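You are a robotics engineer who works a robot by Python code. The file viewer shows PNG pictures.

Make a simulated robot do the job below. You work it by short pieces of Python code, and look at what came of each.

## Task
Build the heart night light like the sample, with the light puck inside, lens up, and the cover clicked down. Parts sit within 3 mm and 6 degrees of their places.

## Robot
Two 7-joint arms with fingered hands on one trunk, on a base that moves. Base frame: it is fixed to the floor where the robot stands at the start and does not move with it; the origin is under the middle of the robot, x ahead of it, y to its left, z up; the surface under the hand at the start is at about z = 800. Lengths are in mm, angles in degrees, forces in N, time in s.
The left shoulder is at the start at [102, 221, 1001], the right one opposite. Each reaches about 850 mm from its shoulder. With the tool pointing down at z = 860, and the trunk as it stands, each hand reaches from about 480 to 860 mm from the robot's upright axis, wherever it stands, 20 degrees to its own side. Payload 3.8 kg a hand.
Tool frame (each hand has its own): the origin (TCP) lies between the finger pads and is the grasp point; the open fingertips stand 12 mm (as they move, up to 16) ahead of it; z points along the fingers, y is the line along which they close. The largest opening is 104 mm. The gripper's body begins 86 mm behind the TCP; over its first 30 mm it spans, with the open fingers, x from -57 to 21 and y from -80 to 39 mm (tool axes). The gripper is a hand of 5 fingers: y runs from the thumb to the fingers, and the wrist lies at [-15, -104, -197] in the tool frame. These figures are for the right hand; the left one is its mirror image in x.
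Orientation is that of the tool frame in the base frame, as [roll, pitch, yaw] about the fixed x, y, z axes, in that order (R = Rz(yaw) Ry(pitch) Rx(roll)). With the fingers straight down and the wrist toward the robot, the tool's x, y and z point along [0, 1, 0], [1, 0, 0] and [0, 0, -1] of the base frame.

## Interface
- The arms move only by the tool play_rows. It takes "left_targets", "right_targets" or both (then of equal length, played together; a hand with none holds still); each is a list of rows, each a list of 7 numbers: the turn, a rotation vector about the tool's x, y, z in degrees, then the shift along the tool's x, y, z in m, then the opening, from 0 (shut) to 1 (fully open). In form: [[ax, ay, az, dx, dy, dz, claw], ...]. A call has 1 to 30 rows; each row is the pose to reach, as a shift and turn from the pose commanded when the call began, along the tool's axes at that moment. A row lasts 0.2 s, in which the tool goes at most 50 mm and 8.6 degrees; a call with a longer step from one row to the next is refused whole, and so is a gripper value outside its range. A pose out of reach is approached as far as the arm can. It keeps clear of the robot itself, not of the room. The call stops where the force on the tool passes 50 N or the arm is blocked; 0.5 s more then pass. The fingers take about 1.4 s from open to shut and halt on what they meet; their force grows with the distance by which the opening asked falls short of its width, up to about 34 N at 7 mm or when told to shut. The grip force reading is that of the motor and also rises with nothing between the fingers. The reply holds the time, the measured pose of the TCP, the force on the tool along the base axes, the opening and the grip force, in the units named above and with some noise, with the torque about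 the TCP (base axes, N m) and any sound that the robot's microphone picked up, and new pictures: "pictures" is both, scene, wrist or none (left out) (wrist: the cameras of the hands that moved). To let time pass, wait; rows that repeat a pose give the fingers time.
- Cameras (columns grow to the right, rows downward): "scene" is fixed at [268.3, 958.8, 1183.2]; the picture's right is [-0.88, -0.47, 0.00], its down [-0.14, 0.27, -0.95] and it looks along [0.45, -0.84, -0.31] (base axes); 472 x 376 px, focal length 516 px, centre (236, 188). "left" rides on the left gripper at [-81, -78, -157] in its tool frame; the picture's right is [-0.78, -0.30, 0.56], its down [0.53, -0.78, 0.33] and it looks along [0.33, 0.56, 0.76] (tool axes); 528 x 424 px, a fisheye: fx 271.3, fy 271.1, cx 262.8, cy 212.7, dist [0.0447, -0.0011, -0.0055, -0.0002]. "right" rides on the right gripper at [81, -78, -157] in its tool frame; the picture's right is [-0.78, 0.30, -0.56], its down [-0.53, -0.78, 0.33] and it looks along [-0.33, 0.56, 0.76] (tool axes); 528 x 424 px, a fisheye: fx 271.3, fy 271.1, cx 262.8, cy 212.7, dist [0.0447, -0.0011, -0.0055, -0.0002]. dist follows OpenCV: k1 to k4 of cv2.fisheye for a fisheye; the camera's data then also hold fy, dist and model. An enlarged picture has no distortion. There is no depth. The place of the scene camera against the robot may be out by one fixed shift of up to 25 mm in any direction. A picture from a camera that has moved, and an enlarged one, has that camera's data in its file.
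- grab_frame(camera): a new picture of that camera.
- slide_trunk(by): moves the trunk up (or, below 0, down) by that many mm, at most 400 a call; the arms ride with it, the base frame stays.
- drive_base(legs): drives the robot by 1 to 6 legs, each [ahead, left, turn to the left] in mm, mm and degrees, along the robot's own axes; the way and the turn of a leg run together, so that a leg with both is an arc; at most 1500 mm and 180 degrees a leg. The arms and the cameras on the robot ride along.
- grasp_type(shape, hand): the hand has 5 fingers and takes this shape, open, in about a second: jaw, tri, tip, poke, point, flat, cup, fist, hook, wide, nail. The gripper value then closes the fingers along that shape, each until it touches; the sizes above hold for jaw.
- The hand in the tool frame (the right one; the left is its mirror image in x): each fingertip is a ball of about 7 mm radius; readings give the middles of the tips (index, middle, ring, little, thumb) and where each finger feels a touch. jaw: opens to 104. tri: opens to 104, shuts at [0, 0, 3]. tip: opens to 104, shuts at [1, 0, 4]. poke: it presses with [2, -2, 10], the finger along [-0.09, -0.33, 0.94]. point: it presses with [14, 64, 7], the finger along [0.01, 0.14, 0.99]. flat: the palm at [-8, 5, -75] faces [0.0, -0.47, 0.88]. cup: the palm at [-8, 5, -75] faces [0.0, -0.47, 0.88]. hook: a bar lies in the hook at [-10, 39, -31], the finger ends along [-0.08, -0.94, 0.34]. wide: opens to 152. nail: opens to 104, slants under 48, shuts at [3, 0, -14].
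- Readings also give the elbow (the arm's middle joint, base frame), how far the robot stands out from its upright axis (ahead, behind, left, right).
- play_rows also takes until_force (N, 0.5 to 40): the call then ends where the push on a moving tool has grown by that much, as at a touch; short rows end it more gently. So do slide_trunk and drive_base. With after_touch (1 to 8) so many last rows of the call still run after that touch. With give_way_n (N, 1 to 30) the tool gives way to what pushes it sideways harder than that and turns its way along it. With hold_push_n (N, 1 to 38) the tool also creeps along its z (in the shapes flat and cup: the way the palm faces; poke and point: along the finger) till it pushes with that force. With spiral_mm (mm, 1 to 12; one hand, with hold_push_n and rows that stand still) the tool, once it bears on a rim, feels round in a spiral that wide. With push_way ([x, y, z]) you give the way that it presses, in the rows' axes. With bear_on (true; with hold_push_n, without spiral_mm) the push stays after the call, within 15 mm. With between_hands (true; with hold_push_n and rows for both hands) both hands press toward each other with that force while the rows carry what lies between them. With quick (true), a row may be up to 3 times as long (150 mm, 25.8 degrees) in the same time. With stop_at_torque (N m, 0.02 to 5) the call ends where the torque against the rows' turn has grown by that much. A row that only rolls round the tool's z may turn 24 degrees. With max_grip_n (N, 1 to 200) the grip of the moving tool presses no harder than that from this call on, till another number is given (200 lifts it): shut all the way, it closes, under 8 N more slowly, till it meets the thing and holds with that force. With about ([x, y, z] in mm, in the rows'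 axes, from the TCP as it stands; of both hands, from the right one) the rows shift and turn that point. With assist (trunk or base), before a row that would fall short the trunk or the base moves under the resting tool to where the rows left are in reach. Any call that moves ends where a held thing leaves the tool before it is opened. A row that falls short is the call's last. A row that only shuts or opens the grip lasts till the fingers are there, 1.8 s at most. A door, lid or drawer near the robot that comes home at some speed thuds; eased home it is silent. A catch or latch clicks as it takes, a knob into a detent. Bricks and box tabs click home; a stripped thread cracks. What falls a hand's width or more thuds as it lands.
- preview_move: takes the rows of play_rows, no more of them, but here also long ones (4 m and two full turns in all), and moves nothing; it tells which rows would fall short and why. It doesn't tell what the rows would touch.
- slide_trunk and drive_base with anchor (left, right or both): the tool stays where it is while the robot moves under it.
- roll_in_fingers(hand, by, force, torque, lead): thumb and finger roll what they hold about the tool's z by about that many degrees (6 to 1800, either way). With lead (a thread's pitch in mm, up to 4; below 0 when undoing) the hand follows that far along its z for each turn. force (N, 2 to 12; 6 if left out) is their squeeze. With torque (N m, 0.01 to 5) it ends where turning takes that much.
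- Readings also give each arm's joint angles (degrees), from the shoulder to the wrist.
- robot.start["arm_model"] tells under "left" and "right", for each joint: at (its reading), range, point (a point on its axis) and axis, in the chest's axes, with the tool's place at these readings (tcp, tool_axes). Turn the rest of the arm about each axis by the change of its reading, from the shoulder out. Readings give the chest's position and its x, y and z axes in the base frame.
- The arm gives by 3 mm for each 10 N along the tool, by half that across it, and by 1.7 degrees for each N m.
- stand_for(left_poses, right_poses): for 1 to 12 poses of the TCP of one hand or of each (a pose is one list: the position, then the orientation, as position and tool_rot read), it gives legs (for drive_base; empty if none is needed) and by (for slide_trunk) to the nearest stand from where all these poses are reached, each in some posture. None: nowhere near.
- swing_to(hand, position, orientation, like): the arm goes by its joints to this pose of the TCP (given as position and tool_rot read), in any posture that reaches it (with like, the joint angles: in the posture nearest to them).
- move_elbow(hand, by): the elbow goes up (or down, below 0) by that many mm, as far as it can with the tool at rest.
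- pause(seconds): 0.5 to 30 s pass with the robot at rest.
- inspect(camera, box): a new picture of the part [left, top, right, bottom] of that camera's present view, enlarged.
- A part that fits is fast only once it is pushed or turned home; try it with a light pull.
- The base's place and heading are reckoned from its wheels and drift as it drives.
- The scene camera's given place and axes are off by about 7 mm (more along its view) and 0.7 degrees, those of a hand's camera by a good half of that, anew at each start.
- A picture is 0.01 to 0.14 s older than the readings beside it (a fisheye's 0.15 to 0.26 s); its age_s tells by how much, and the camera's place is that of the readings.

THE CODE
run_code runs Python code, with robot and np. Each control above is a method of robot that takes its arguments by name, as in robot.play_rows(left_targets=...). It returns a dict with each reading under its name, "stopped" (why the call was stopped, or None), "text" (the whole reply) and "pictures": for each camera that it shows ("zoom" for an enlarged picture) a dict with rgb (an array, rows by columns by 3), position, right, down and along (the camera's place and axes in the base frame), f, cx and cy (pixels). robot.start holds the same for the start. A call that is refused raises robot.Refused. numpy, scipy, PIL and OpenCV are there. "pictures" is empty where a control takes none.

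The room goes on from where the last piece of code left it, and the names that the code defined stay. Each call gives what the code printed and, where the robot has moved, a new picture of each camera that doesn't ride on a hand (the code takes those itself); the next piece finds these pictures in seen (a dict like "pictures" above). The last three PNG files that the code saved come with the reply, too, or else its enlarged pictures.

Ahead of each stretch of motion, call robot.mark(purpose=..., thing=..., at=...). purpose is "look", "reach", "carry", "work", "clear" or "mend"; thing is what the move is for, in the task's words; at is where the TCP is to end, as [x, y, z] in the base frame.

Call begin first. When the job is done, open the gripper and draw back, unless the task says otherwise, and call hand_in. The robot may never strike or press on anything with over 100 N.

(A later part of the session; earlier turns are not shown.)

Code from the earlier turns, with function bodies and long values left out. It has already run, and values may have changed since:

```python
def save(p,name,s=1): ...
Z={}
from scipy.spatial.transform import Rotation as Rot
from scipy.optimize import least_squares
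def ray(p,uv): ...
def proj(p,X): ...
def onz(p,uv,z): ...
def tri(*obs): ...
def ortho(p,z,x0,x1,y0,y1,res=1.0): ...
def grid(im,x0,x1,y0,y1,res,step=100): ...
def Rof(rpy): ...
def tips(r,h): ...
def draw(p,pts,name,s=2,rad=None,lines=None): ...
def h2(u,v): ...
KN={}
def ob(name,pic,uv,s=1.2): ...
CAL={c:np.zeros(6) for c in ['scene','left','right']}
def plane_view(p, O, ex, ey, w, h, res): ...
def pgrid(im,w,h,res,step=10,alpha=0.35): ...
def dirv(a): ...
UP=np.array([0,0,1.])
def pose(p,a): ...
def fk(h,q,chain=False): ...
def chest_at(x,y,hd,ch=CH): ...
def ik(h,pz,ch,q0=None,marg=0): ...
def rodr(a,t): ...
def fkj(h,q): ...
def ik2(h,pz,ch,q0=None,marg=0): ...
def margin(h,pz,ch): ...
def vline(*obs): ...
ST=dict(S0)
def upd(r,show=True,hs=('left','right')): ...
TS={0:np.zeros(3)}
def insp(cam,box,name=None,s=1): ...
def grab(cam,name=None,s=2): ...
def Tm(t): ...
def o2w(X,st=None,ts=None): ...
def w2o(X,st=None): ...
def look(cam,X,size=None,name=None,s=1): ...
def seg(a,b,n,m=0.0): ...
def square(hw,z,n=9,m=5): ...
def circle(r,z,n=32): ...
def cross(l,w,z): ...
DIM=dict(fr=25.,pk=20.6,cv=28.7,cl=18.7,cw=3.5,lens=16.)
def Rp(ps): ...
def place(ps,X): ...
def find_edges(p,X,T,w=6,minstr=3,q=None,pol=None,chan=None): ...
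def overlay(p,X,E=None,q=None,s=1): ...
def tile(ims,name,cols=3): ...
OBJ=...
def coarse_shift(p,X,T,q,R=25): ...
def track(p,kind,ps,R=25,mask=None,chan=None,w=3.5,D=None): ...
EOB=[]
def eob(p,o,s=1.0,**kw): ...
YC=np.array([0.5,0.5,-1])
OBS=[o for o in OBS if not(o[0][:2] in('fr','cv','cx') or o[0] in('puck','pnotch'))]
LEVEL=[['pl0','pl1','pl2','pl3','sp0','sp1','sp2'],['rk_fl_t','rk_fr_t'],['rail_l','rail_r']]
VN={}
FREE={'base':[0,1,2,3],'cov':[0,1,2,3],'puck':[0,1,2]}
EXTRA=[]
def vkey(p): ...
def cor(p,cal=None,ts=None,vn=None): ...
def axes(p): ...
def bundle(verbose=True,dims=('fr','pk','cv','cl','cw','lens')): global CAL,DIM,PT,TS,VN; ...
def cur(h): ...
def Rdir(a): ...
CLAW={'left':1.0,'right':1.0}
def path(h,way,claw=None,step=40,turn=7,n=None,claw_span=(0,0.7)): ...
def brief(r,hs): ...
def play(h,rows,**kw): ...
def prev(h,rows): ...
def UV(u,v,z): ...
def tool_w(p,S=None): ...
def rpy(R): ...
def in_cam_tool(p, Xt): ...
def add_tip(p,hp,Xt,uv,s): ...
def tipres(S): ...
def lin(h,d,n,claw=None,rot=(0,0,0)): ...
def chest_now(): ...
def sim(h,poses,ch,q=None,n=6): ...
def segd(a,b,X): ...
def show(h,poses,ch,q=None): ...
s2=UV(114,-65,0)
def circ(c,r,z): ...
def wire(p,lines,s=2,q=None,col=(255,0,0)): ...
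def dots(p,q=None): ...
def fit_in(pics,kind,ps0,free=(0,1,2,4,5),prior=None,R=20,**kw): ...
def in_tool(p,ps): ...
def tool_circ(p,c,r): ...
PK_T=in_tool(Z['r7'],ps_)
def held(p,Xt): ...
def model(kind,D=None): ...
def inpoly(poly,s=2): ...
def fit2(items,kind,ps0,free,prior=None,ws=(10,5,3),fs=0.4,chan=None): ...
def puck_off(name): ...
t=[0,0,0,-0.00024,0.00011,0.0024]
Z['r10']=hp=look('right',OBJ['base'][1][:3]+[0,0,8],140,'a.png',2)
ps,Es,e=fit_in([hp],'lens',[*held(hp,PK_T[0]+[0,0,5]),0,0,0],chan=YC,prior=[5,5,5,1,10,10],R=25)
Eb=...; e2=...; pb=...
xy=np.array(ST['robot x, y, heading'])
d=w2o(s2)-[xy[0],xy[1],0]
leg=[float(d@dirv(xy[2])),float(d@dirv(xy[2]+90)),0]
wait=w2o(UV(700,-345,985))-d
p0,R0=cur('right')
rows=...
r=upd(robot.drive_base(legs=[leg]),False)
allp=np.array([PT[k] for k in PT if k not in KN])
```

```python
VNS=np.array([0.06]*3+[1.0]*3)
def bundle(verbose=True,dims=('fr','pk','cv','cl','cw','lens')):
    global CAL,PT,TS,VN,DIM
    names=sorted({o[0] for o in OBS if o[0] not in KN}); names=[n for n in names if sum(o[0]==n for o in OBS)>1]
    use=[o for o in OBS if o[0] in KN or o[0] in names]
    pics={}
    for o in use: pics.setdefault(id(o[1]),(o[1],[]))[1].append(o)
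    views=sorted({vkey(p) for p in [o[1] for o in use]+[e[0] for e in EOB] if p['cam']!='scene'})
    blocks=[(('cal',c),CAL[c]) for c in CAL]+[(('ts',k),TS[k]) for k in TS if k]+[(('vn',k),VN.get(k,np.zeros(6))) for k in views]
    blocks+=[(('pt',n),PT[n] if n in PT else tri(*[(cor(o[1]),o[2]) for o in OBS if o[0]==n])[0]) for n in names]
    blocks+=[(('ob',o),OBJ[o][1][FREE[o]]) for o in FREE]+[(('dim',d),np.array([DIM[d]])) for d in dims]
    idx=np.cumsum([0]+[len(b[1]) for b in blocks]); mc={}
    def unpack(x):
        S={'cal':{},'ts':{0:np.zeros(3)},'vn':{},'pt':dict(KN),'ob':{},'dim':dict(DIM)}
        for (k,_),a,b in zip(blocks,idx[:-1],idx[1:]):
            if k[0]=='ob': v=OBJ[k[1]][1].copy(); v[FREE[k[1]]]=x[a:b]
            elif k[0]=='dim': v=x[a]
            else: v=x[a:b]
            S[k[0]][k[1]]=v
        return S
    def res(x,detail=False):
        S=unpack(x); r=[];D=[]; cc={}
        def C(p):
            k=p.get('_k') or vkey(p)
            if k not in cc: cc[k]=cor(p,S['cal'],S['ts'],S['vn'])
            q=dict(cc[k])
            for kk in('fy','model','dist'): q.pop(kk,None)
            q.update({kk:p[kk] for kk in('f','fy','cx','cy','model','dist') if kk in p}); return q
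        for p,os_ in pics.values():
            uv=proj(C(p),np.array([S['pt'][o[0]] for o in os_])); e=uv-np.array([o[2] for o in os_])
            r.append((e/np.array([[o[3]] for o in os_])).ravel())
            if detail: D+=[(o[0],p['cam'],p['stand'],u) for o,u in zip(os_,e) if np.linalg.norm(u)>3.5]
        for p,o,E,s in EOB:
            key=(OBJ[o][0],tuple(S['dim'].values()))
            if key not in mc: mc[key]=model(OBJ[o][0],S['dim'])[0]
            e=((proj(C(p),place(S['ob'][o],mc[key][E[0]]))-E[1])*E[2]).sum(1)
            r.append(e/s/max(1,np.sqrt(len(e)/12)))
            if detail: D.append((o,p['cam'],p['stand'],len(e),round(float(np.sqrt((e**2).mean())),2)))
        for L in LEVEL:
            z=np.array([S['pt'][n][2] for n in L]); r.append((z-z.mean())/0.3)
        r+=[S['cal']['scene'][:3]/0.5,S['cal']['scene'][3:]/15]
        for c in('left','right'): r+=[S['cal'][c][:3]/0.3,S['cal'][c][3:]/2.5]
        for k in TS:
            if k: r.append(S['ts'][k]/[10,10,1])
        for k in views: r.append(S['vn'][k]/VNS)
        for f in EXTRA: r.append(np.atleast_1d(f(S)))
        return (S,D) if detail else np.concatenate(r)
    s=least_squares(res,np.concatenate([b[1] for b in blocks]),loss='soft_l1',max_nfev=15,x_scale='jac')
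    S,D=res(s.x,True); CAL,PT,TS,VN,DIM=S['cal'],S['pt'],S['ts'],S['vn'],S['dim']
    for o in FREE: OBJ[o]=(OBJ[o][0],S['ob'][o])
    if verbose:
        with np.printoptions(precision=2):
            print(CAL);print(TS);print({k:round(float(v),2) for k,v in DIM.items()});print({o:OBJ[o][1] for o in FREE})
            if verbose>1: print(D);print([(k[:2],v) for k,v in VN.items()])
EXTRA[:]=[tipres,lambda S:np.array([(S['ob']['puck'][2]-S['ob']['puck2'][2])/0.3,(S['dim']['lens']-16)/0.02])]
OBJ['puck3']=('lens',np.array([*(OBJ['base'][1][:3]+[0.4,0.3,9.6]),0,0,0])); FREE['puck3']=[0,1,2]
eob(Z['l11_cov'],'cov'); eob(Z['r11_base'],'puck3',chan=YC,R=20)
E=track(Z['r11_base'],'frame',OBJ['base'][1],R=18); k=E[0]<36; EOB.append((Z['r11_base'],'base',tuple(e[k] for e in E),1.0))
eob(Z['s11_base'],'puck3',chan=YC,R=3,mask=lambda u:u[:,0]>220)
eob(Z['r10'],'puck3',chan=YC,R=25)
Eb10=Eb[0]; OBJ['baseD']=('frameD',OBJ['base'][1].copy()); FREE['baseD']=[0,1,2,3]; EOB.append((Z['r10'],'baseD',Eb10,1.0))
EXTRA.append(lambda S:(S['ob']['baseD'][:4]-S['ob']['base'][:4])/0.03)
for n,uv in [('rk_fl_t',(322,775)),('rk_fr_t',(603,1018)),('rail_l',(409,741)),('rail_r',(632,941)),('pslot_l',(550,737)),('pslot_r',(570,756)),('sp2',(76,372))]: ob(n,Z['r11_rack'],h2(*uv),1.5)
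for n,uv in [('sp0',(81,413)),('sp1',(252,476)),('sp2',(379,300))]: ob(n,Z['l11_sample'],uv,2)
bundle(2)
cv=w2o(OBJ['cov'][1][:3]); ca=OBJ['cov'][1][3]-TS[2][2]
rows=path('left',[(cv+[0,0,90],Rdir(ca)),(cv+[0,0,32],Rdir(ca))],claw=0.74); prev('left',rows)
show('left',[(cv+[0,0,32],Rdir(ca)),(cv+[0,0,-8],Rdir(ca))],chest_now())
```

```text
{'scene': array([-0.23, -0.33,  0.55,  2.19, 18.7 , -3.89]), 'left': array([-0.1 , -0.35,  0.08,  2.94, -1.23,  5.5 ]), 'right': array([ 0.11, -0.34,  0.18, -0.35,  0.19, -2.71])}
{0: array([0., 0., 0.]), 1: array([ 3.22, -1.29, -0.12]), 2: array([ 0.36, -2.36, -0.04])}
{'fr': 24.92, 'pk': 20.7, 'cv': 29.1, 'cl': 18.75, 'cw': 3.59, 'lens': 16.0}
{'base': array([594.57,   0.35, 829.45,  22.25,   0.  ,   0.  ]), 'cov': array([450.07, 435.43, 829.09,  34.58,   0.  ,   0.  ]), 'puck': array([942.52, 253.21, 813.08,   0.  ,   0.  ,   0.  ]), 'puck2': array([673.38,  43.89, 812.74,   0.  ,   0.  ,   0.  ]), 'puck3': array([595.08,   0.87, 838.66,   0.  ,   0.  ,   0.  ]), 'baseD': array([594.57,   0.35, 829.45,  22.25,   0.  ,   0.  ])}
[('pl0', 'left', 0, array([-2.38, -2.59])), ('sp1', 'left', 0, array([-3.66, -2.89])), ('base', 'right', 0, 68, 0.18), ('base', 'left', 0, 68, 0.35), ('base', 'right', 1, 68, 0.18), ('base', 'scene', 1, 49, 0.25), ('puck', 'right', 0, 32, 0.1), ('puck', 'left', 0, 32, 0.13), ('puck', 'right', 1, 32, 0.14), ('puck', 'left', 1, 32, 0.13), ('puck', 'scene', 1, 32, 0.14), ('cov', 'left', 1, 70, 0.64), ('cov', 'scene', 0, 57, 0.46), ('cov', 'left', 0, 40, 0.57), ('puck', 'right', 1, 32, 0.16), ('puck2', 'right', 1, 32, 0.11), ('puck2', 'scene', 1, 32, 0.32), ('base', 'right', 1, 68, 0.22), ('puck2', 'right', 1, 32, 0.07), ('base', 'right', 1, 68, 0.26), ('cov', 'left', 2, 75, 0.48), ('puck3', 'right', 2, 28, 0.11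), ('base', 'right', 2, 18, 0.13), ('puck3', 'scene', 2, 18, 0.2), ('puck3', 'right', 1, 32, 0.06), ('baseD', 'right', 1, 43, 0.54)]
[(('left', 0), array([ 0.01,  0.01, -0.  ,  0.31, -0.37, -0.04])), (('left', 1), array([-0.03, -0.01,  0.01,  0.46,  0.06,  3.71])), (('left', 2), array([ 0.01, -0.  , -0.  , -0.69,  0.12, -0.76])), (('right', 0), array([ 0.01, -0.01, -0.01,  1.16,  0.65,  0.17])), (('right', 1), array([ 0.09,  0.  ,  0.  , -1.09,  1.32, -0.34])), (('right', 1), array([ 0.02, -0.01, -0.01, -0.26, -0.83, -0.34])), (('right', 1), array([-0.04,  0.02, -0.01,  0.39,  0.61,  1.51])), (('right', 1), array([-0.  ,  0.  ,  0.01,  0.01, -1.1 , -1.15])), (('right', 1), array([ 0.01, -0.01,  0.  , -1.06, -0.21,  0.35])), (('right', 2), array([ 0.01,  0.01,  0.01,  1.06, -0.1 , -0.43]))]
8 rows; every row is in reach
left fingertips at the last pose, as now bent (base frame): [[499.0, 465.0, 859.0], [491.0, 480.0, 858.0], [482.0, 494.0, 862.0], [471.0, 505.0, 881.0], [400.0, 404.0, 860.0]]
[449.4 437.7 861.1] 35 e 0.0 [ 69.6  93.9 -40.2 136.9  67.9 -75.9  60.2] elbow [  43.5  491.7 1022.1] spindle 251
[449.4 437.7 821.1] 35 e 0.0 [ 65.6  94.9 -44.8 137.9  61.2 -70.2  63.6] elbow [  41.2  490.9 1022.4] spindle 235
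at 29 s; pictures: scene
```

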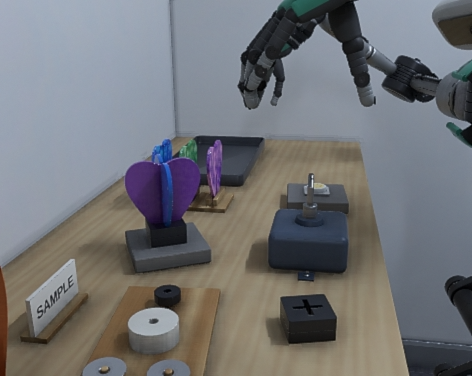

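```python
robot.mark(purpose='reach',thing='cover',at=[float(cv[0]),float(cv[1]),820.])
upd(robot.grasp_type(shape='tri',hand='left'),False); CLAW['left']=1.0
rows=path('left',[(cv+[0,0,90],Rdir(ca)),(cv+[0,0,32],Rdir(ca))],claw=0.74)
r=play('left',rows)
Z['l12']=hp=look('left',OBJ['cov'][1][:3],150); Z['s12']=look('scene',OBJ['cov'][1][:3]+[0,0,20],130)
E=eob(hp,'cov')
tile([overlay(hp,place(OBJ['cov'][1],model('cover')[0]),E,s=2)],'a.png'); tile([overlay(Z['s12'],in_cam_tool(hp,ST['left_fingertips']),s=2)],'b.png')
bundle(False)
o,R=tool_w(hp); print('tool',o,rpy(R),'read',o2w(cur('left')[0]),'cover in tool',(OBJ['cov'][1][:3]-o)@R, OBJ['cov'])
```

```text
t 32.0 stopped None
  left {'position': [447.8, 435.7, 862.4], 'tool_rot': [-179.8, 0.1, 124.5], 'contact_force': [0.2, 0.0, 0.3], 'wrist_torque': [0.02, -0.02, 0.01], 'width': 78.5, 'grasp_force': 0.1, 'shape': 'tri', 'fingertips': [[-8.7, 45.2, 4.4], [8.9, 45.2, 4.3], [25.4, -7.0, -54.9], [36.0, -7.7, -61.1], [0.2, -46.3, 3.8]], 'joint angles': [77.7, 93.3, -48.2, 137.0, 67.9, -76.5, 59.9], 'elbow': [41.6, 492.9, 1020.1]}
  {"left joints allow a turn about the tool's z of": [220.0, -40.0]}
tool [449.4 435.6 863.5] [-179.9   -0.   124.3] read [448.7 433.9 862.4] cover in tool [-0.6  0.3 34.2] ('cover', array([449.9, 435.2, 829.3,  34.5,   0. ,   0. ]))
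at 32 s; pictures: scene, a.png, b.png
```

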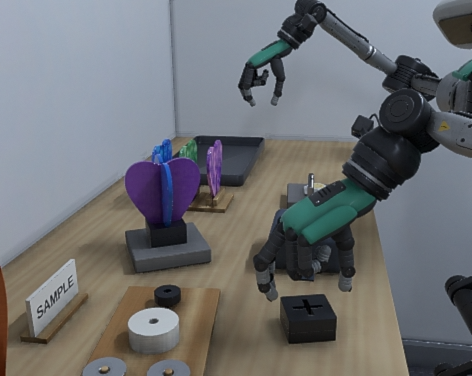

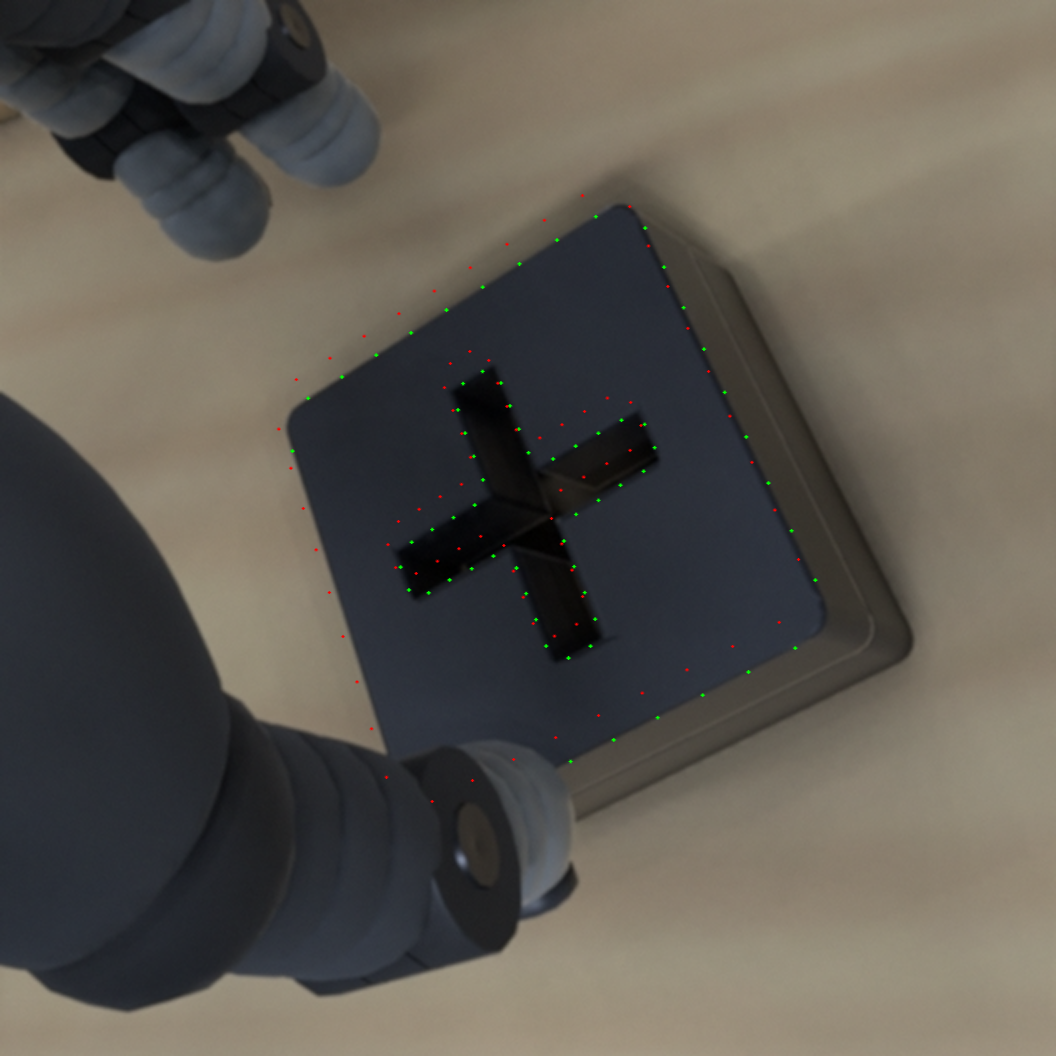

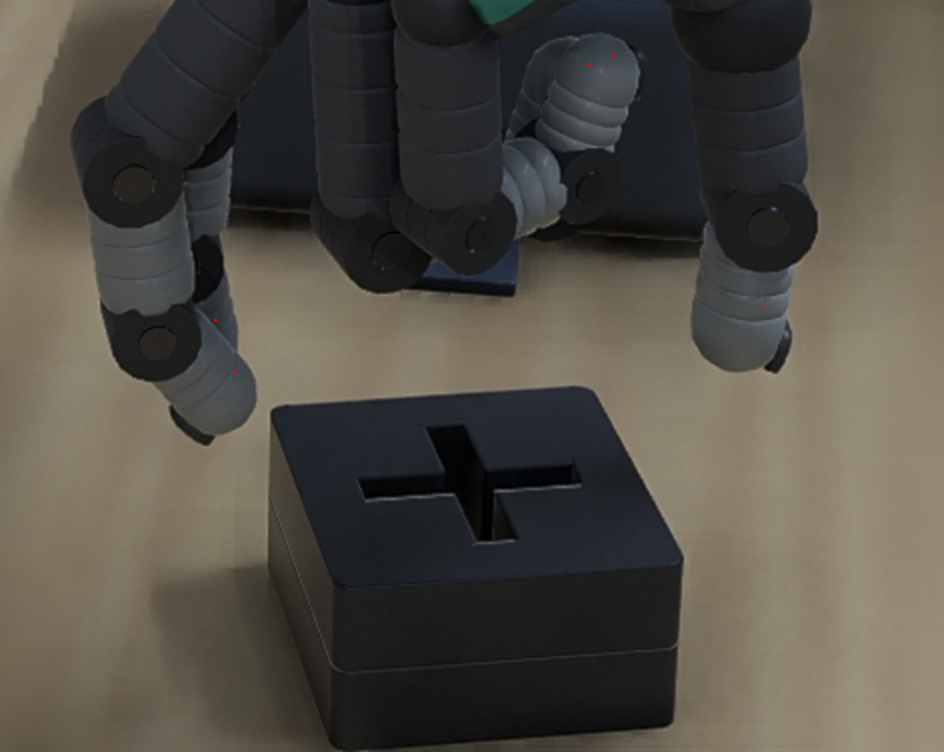

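```python
ft=np.array(ST['left_fingertips'])
add_tip(Z['s12'],hp,ft[1],h2(222,402),3); add_tip(Z['s12'],hp,ft[4],h2(735,333),3)
add_tip(hp,hp,ft[0],h2(328,135),3); add_tip(hp,hp,ft[1],h2(217,207),3)
bundle()
print(tipres({'cal':CAL,'ts':TS,'vn':VN}),VN[vkey(hp)])
o,R=tool_w(hp); print('tool',o,rpy(R),'read',o2w(cur('left')[0]),'cover in tool',(OBJ['cov'][1][:3]-o)@R, OBJ['cov'])
def sph(p,X,r):
    q=cor(p); d=X-q['position']; d/=np.linalg.norm(d); a=np.cross(d,UP); a/=np.linalg.norm(a); b=np.cross(d,a)
    return [X+r*(a*np.cos(t)+b*np.sin(t)) for t in np.linspace(0,2*np.pi,40)]
tile([wire(p,[sph(p,X,7) for X in in_cam_tool(hp,ft[[0,1,4]])],2)[:, :944] for p in (hp,Z['s12'])],'a.png')
```

```text
{'scene': array([-0.25, -0.25,  0.51,  1.87, 17.92, -2.32]), 'left': array([-0.17, -0.29,  0.2 ,  2.78, -4.11,  4.  ]), 'right': array([ 0.06, -0.38,  0.17,  0.02,  0.09, -2.66])}
{0: array([0., 0., 0.]), 1: array([ 1.75, -1.54, -0.13]), 2: array([-0.89, -1.19, -0.08])}
{'fr': 24.88, 'pk': 20.66, 'cv': 29.06, 'cl': 18.68, 'cw': 3.57, 'lens': 15.99}
{'base': array([593.57,   0.19, 830.15,  22.22,   0.  ,   0.  ]), 'cov': array([449.71, 435.08, 830.09,  34.47,   0.  ,   0.  ]), 'puck': array([940.96, 252.45, 813.49,   0.  ,   0.  ,   0.  ]), 'puck2': array([672.27,  43.63, 813.36,   0.  ,   0.  ,   0.  ]), 'puck3': array([594.11,   0.75, 839.33,   0.  ,   0.  ,   0.  ]), 'baseD': array([593.57,   0.2 , 830.16,  22.22,   0.  ,   0.  ])}
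[-0.1  0.5 -0.6 -1.4 -0.7  0.8  1.   0.3 -0.5 -0.4  0.2 -1.5  3.4 -0.9 -0.2 -1.8  0.5 -1.4] [ 0.  -0.  -0.  -0.5 -0.5  2.4]
tool [447.7 437.3 861.5] [-179.8   -0.   124.3] read [447.5 434.7 862.4] cover in tool [-2.9  0.5 31.4] ('cover', array([449.7, 435.1, 830.1,  34.5,   0. ,   0. ]))
at 32 s; pictures: a.png
```

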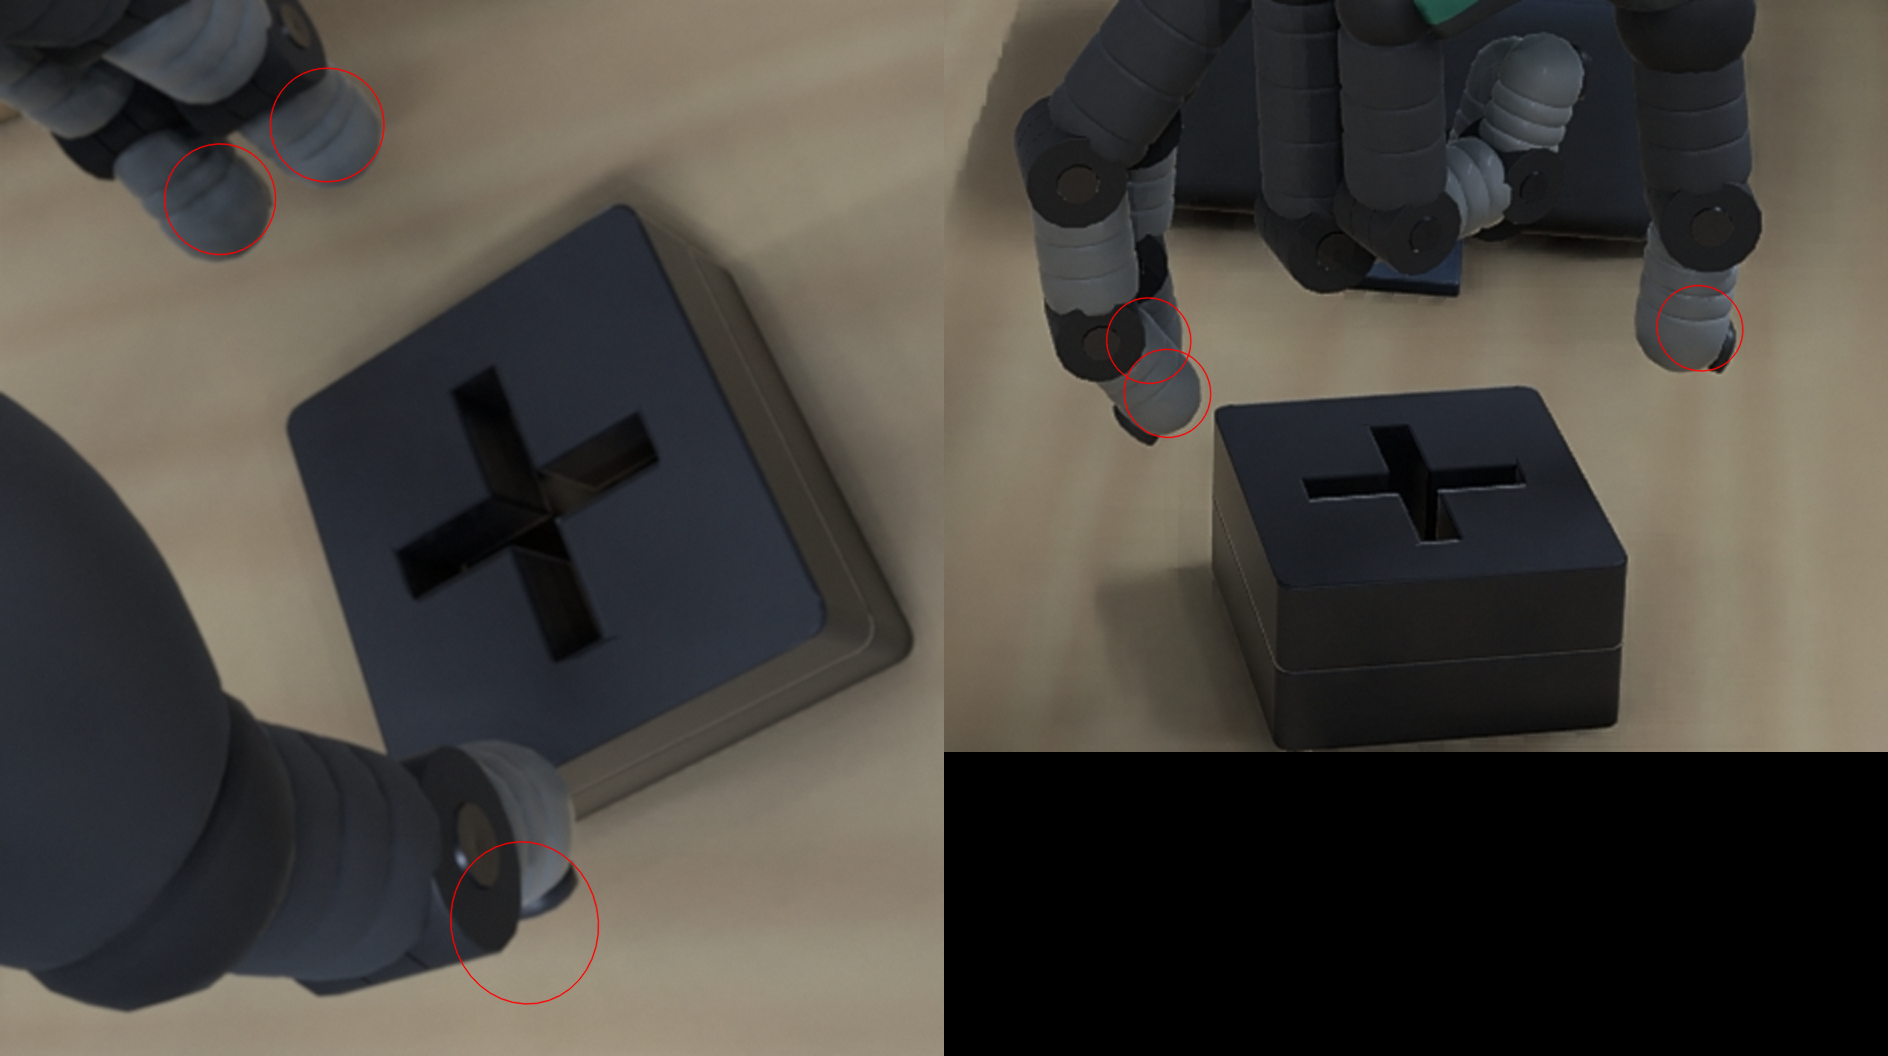

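```python
c=OBJ['cov'][1][:3]
for n,a,b in [('thumb',(735,333),(492,822)),('middle',(222,402),(217,207)),('index',(203,345),(328,135))]:
    X,e=tri((cor(Z['s12']),h2(*a)),(cor(hp),h2(*b))); print(n,(X-o)@R,'rel cover',(X-c)@R,e)
```

```text
thumb [  0.8 -39.7   3.5] rel cover [  3.8 -40.2 -27.9] [2.8, 2.8]
middle [10.2 45.4  5.3] rel cover [ 13.2  44.9 -26.1] [0.2, 0.2]
index [-8.  45.   5.3] rel cover [ -5.1  44.5 -26.1] [0.5, 0.5]
at 32 s; pictures: none, as the robot has not moved
```

```python
rows=lin('left',[-3.4,0.8,40.0],4,claw=0.68,rot=(0,0,-0.2))
rows+=[rows[-1][:6]+[0.0]]
play('left',rows,max_grip_n=26)
Z['l13']=hp=look('left',OBJ['cov'][1][:3],170); Z['s13']=look('scene',OBJ['cov'][1][:3]+[0,0,0],110)
ps,Es,e=fit_in([hp],'cover',OBJ['cov'][1],free=range(6),R=20); print(ps,e,in_tool(hp,ps),rpy(tool_w(hp)[1]))
tile([overlay(hp,place(ps,model('cover')[0]),Es[0],s=2)],'a.png'); tile([overlay(Z['s13'],place(OBJ['cov'][1],model('cover')[0]),s=2)],'b.png')
```

```text
t 34.7 stopped None
  left {'position': [450.4, 434.3, 820.3], 'tool_rot': [-179.6, 0.1, 124.8], 'contact_force': [-0.2, 0.6, 0.1], 'wrist_torque': [-0.03, -0.03, -0.03], 'width': 46.0, 'grasp_force': 25.8, 'shape': 'tri', 'fingertips': [[-8.9, 31.6, 4.0], [9.5, 31.7, 3.7], [24.9, -7.3, -59.4], [36.1, -6.9, -65.6], [0.4, -33.0, 3.4]], 'touch': [[-8.7, 27.7, 4.0], [9.5, 28.1, 3.9], None, None, [0.0, -29.7, 3.1]], 'joint angles': [73.2, 93.1, -52.0, 137.6, 60.7, -72.1, 63.7], 'elbow': [41.4, 495.3, 1014.8]}
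  {"left joints allow a turn about the tool's z of": [220.0, -50.0]}
[450.3 436.2 834.5  34.4   0.1   0.3] 0.6430380201654063 (array([  0.7,   0.5, -12.2]), array([ 0.2, -0. ])) [-179.7    0.1  124.8]
at 35 s; pictures: scene, a.png, b.png
```

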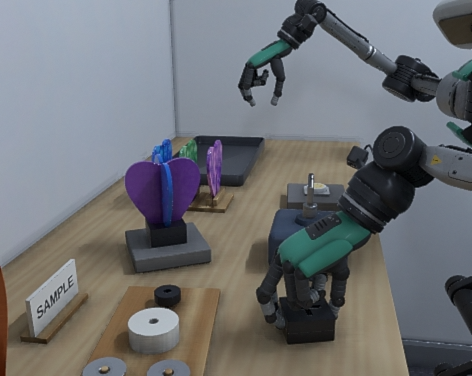

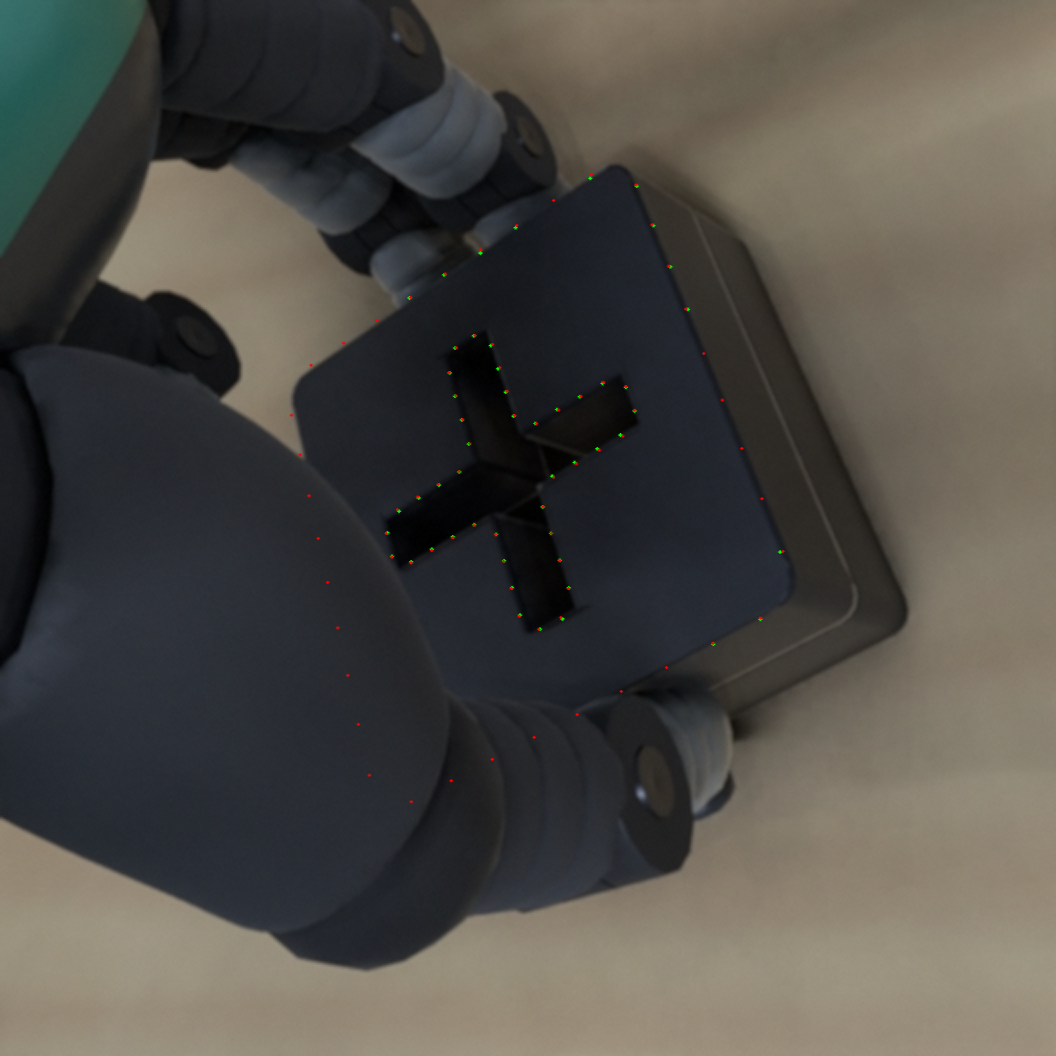

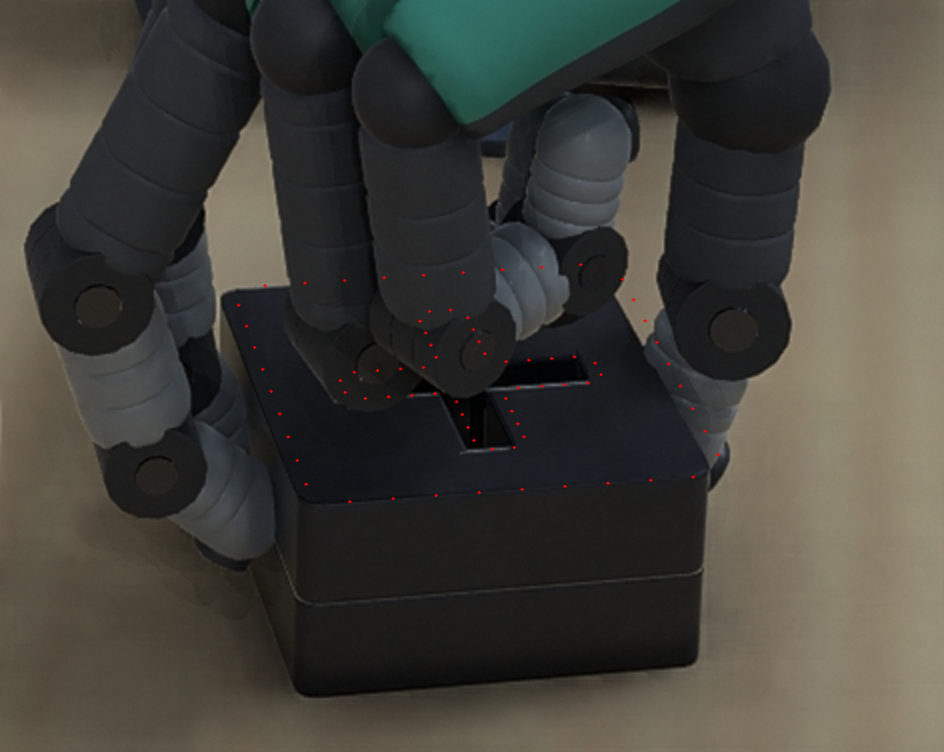

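```python
CB=dict(hw=29.0,H=30.0,r=3.0,b=0.3)
def cover_model(cam_o,D=CB,vis=None,parts=('top','bot','sil','cross')):
    hw,H,r,b=D['hw'],D['H'],D['r'],D['b']; m=[]; tag=[]
    v=cam_o if vis is None else vis
    face=[]
    for k in range(4):
        Rk=rodr(UP,k*np.pi/2); n=Rk@[1,0,0]; face.append(v@n>hw+3)
    for k in range(4):
        Rk=rodr(UP,k*np.pi/2)
        if 'top' in parts:
            for X,T in seg((hw-b,-hw,-b),(hw-b,hw,-b),12,5): m.append((Rk@X,Rk@T)); tag.append('topn' if face[k] else 'topf')
        if 'bot' in parts and face[k]:
            for X,T in seg((hw-b,-hw,-H+b),(hw-b,hw,-H+b),16,5): m.append((Rk@X,Rk@T)); tag.append('bot')
        if 'sil' in parts and face[k]!=face[(k+1)%4]:
            c=Rk@[hw-r,hw-r,0]; d=(cam_o-c)*[1,1,0]; d/=np.linalg.norm(d); n=np.cross(UP,d); n*=np.sign(n@c)
            for z in np.linspace(-3,-H+3,8): m.append((c+r*n+z*UP,UP)); tag.append('sil')
    if 'cross' in parts:
        for X,T in cross(D.get('cl',18.7),D.get('cw',3.55),0): m.append((X,T)); tag.append('cross')
    return np.array([a for a,b_ in m]),np.array([b_ for a,b_ in m]),np.array(tag)
def cover_edges(p,q,ps,w,mask=None,parts=('top','bot','sil','cross')):
    co=(q['position']-ps[:3])@Rp(ps); X,T,tag=cover_model(co,parts=parts); Xw=place(ps,X)
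    idx=np.arange(len(X)) if mask is None else np.nonzero(mask(proj(q,Xw)))[0]
    E=find_edges(p,Xw[idx],(T@Rp(ps).T)[idx],w=w,q=q,minstr=2)
    return (idx[E[0]],E[1],E[2]),co,tag
def cover_res(q,ps,E,vis,D=CB,parts=('top','bot','sil','cross')):
    X,T,tag=cover_model((q['position']-ps[:3])@Rp(ps),D,vis,parts)
    return ((proj(q,place(ps,X[E[0]]))-E[1])*E[2]).sum(1)
ps=OBJ['cov'][1].copy()
items=[(Z['s_cover'],None),(Z['l12'],lambda u:~inpoly([(0,380),(240,690),(420,720),(600,740),(600,1056),(0,1056)])(u)),(Z['l11_cov'],None)]
keys=['hw','H','r','cl','cw']; CB.update(cl=18.7,cw=3.55); sh=np.zeros((2,3))
for w in(5,3,3):
    Es=[]
    for i,(p,m) in enumerate(items):
        a=ps.copy()
        if i: a[:3]+=sh[i-1]
        Es.append(cover_edges(p,cor(p),a,w,m))
    def f(x,det=False):
        a=ps.copy(); a[[0,1,3]]=x[:3]; D=dict(CB); D.update(zip(keys,x[3:8])); r=[]
        for i,((p,m),(E,co,tag)) in enumerate(zip(items,Es)):
            b=a.copy()
            if i: b[:3]+=x[8+3*(i-1):11+3*(i-1)]
            r.append(cover_res(cor(p),b,E,co,D))
        return r if det else np.concatenate(r+[x[8:]/2,[(x[5]-3)/0.5]])
    s=least_squares(f,np.concatenate([ps[[0,1,3]],[CB[k] for k in keys],sh.ravel()]),loss='cauchy',f_scale=0.5)
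    ps[[0,1,3]]=s.x[:3]; CB.update(zip(keys,s.x[3:8])); sh=s.x[8:].reshape(2,3)
with np.printoptions(precision=2):
    print(ps,CB,sh)
    for r,(E,co,tag) in zip(f(s.x,True),Es): print({t:(round(float(np.median(r[tag[E[0]]==t])),2),round(float(np.std(r[tag[E[0]]==t])),2)) for t in set(tag[E[0]])})
ims=[]
for i,((p,m),(E,co,tag)) in enumerate(zip(items[:2],Es)):
    a=ps.copy()
    if i: a[:3]+=sh[i-1]
    ims.append(overlay(p,place(a,cover_model(co)[0]),E,s=2)[:,:944])
tile(ims,'a.png')
```

```text
[449.97 434.63 830.09  34.55   0.     0.  ] {'hw': np.float64(29.341954123939363), 'H': np.float64(31.263992536290488), 'r': np.float64(4.9153654027014895), 'b': 0.3, 'cl': np.float64(18.68845983430752), 'cw': np.float64(3.476768916387256)} [[-0.03  1.34 -1.44]
 [-0.43 -0.03  2.21]]
{np.str_('topn'): (-0.85, 0.7), np.str_('topf'): (0.04, 0.1), np.str_('cross'): (0.29, 0.61), np.str_('sil'): (0.07, 0.12), np.str_('bot'): (0.01, 0.16)}
{np.str_('topn'): (-0.97, 0.11), np.str_('topf'): (-0.04, 0.23), np.str_('cross'): (-0.01, 0.6), np.str_('sil'): (0.51, 0.88), np.str_('bot'): (0.15, 0.13)}
{np.str_('topn'): (0.09, 0.13), np.str_('topf'): (0.15, 0.37), np.str_('cross'): (-0.16, 0.61), np.str_('sil'): (0.58, 1.18), np.str_('bot'): (-0.06, 1.34)}
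at 35 s; pictures: a.png
```

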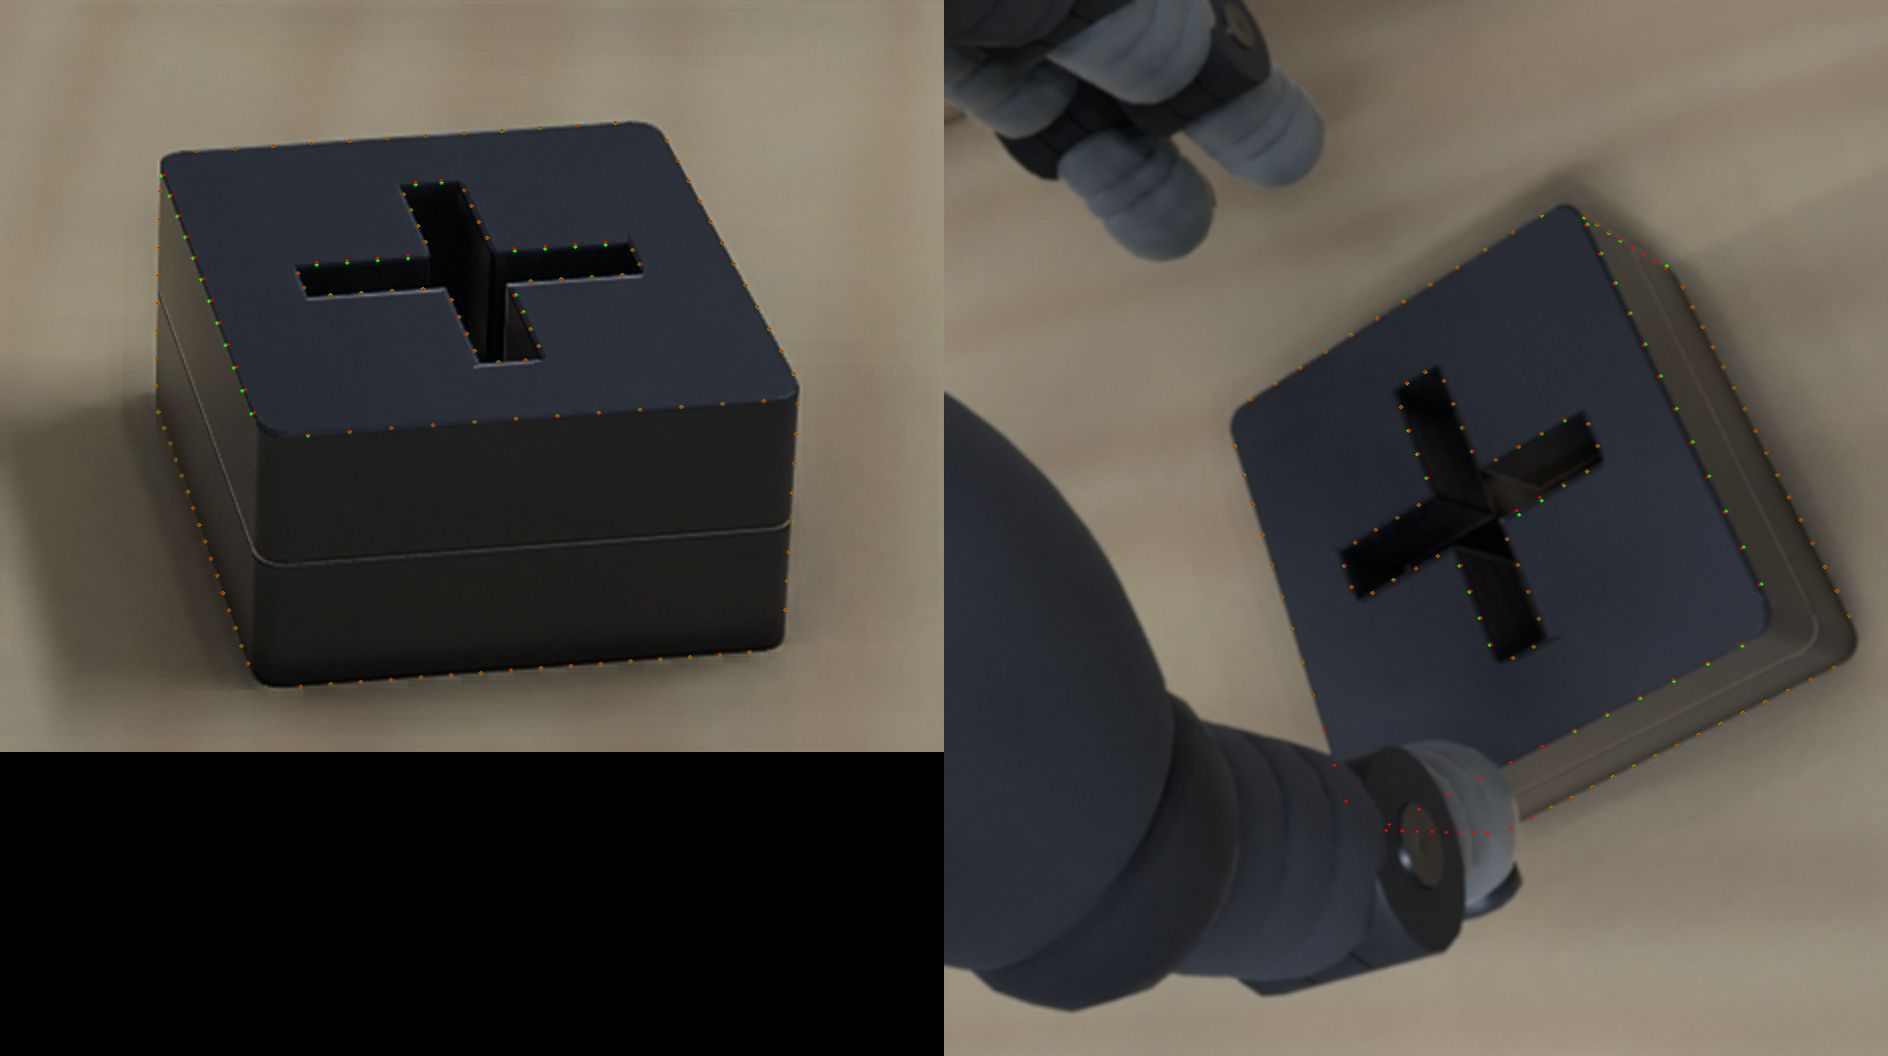

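```python
def cover_fit(items,ps0,free=range(6),ws=(6,4,3),prior=None,parts=('top','bot','sil','cross')):
    ps=np.array(ps0,float); free=list(free)
    for w in ws:
        Es=[cover_edges(p,q,ps,w,m,parts) for p,q,m in items]
        def f(x):
            a=ps.copy(); a[free]=x; r=[]
            for (p,q,m),(E,co,tag) in zip(items,Es):
                wt=np.array([{'topn':0.35,'cross':0.4}.get(t,1) for t in tag[E[0]]])
                r.append(cover_res(q,a,E,co,CB,parts)*wt)
            if prior is not None: r.append((a-np.array(ps0))/np.array(prior)*0.4)
            return np.concatenate(r)
        s=least_squares(f,ps[free],loss='cauchy',f_scale=0.4*w/3); ps[free]=s.x
    sd=np.sqrt(np.diag(np.linalg.pinv(s.jac.T@s.jac)))*0.4
    return ps,Es,(round(float(np.median(np.abs(s.fun))),2),np.round(sd,2).tolist())
m13=lambda u:~inpoly([(0,330),(230,380),(400,540),(470,670),(740,660),(760,900),(0,1056)])(u)&~inpoly([(370,330),(590,210),(560,150),(330,250)])(u)
ps,Es,e=cover_fit([(hp,cor(hp),m13)],[450.3,436.2,834.0,34.4,0,0]); print(ps,e)
o,R=tool_w(hp); CV_T=((ps[:3]-o)@R,R.T@Rp(ps)); print(CV_T[0],rpy(R),in_tool(hp,ps))
p0,R0=cur('left'); bo=w2o(OBJ['base'][1][:3]); dyaw=OBJ['base'][1][3]-ps[3]
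Rt=rodr(UP,np.radians(dyaw))@R0
tgt=bo+[0,0,28+21.5]-(Rt@CV_T[0])*[1,1,0]
way=[(p0+[0,0,70],None),(np.array([478,375,975]),None),(np.array([535,235,995]),rodr(UP,np.radians(dyaw*0.5))@R0),(np.array([582,75,965]),Rt),(tgt+[0,0,25],Rt),(tgt,Rt)]
rows=path('left',way,step=42); prev('left',rows)
print(np.array([p0+R0@np.array(r[3:6])*1000 for r in rows]))
show('left',[(w[0],Rt) for w in way],chest_now())
```

```text
[450.4 436.9 833.4  34.7  -0.1   0. ] (0.14, [0.08, 0.11, 0.19, 0.12, 0.18, 0.21])
[  1.2   1.  -11.1] [-179.7    0.1  124.8] (array([  1.2,   1. , -11.1]), array([0. , 0.3]))
17 rows; every row is in reach
left fingertips at the last pose, as now bent (base frame): [[628.0, 4.0, 875.0], [621.0, 21.0, 875.0], [579.0, 21.0, 939.0], [575.0, 31.0, 945.0], [564.0, -12.0, 876.0]]
[[450.4 434.3 836.9]
 [450.4 434.3 874.3]
 [453.  428.8 914.9]
 [463.  407.8 949. ]
 [476.7 377.9 973.9]
 [492.9 341.1 984. ]
 [508.8 303.3 990.4]
 [524.1 264.9 994. ]
 [538.1 225.8 994.9]
 [551.2 186.6 991.7]
 [563.5 147.5 985. ]
 [574.3 108.6 975.5]
 [583.   69.9 963.1]
 [589.   33.1 945. ]
 [593.4   3.3 917.1]
 [593.9  -0.2 890. ]
 [593.9  -0.2 879.7]]
[450.4 434.3 890.3] 22 e 0.0 [ 79.8  94.2 -45.1 133.3  78.2 -72.9  43.5] elbow [  36.5  490.  1023.3] spindle 240
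[478 375 975] 22 e 0.0 [  92.8   69.8  -39.1  128.4   77.3 -100.4   50.7] elbow [148.7 507.1 994.6] spindle 280
[535 235 995] 22 e 0.0 [ 106.1   37.7  -51.7  122.1   68.6 -115.    70. ] elbow [ 304.8  453.2 1012.1] spindle 237
[582  75 965] 22 e 0.0 [ 112.4    9.8  -66.3  107.8   61.8 -114.2   85.7] elbow [ 397.2  342.1 1035.5] spindle 166
[593.9  -0.2 904.7] 22 e 0.0 [ 109.5   -2.   -74.7  100.9   55.8 -110.3   92.5] elbow [ 419.6  284.3 1016.9] spindle 128
[593.9  -0.2 879.7] 22 e 0.0 [ 107.4   -1.4  -77.3  102.1   53.9 -108.6   93.9] elbow [ 419.   287.5 1004.9] spindle 119
at 35 s; pictures: scene
```

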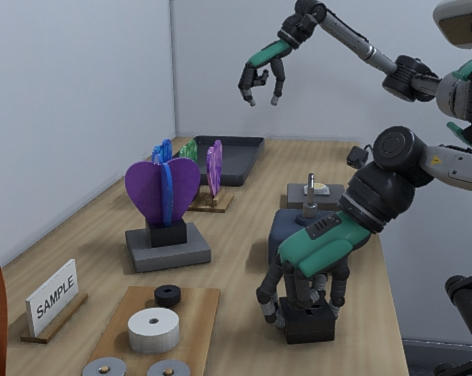

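```python
robot.mark(purpose='carry',thing='cover',at=[float(tgt[0]),float(tgt[1]),846.])
r=play('left',rows)
def cover_guess(p):
    o,R=tool_w(p); Rc=R@CV_T[1]; e=Rot.from_matrix(Rc).as_euler('xyz',degrees=True)
    return np.array([*(o+R@CV_T[0]),e[2],e[0],e[1]])
b=OBJ['base'][1]
Z['l14']=hp=look('left',b[:3]+[0,0,25],190); Z['l14b']=look('left',b[:3]+dirv(-113)*22,100); Z['s14']=look('scene',b[:3]+[0,0,25],79); Z['r14']=look('right',b[:3]+[0,0,20],130)
g=cover_guess(hp); print(g)
def cov_pts(p,ps,q=None): return place(ps,cover_model(((q or cor(p))['position']-ps[:3])@Rp(ps))[0])
fr=place(b,model('frameD')[0][:84])
tile([overlay(hp,np.vstack([cov_pts(hp,g),fr]),s=2)],'a.png')
tile([overlay(Z['s14'],np.vstack([cov_pts(Z['s14'],g),fr]),s=2)],'b.png')
tile([overlay(Z['l14b'],fr),overlay(Z['r14'],np.vstack([cov_pts(Z['r14'],g),fr]))],'c.png')
```

```text
t 39.4 stopped None
  left {'position': [594.1, 0.7, 878.4], 'tool_rot': [-179.8, 0.0, 112.4], 'contact_force': [-0.3, 0.2, -0.7], 'wrist_torque': [0.01, -0.01, 0.0], 'width': 44.9, 'grasp_force': 25.9, 'shape': 'tri', 'fingertips': [[-8.9, 31.6, 4.0], [9.5, 31.7, 3.7], [25.4, -3.8, -65.1], [37.2, -4.7, -70.8], [0.4, -33.0, 3.4]], 'touch': [[-9.1, 28.1, 4.3], [8.7, 27.2, 4.2], None, None, [0.2, -28.2, 3.6]], 'joint angles': [123.9, 0.7, -89.2, 102.5, 69.1, -95.5, 101.3], 'elbow': [410.8, 293.1, 1086.9]}
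  {"left joints allow a turn about the tool's z of": [190.0, -70.0]}
[594.1   1.6 890.8  22.2   0.1  -0. ]
at 39 s; pictures: scene, a.png, b.png, c.png
```

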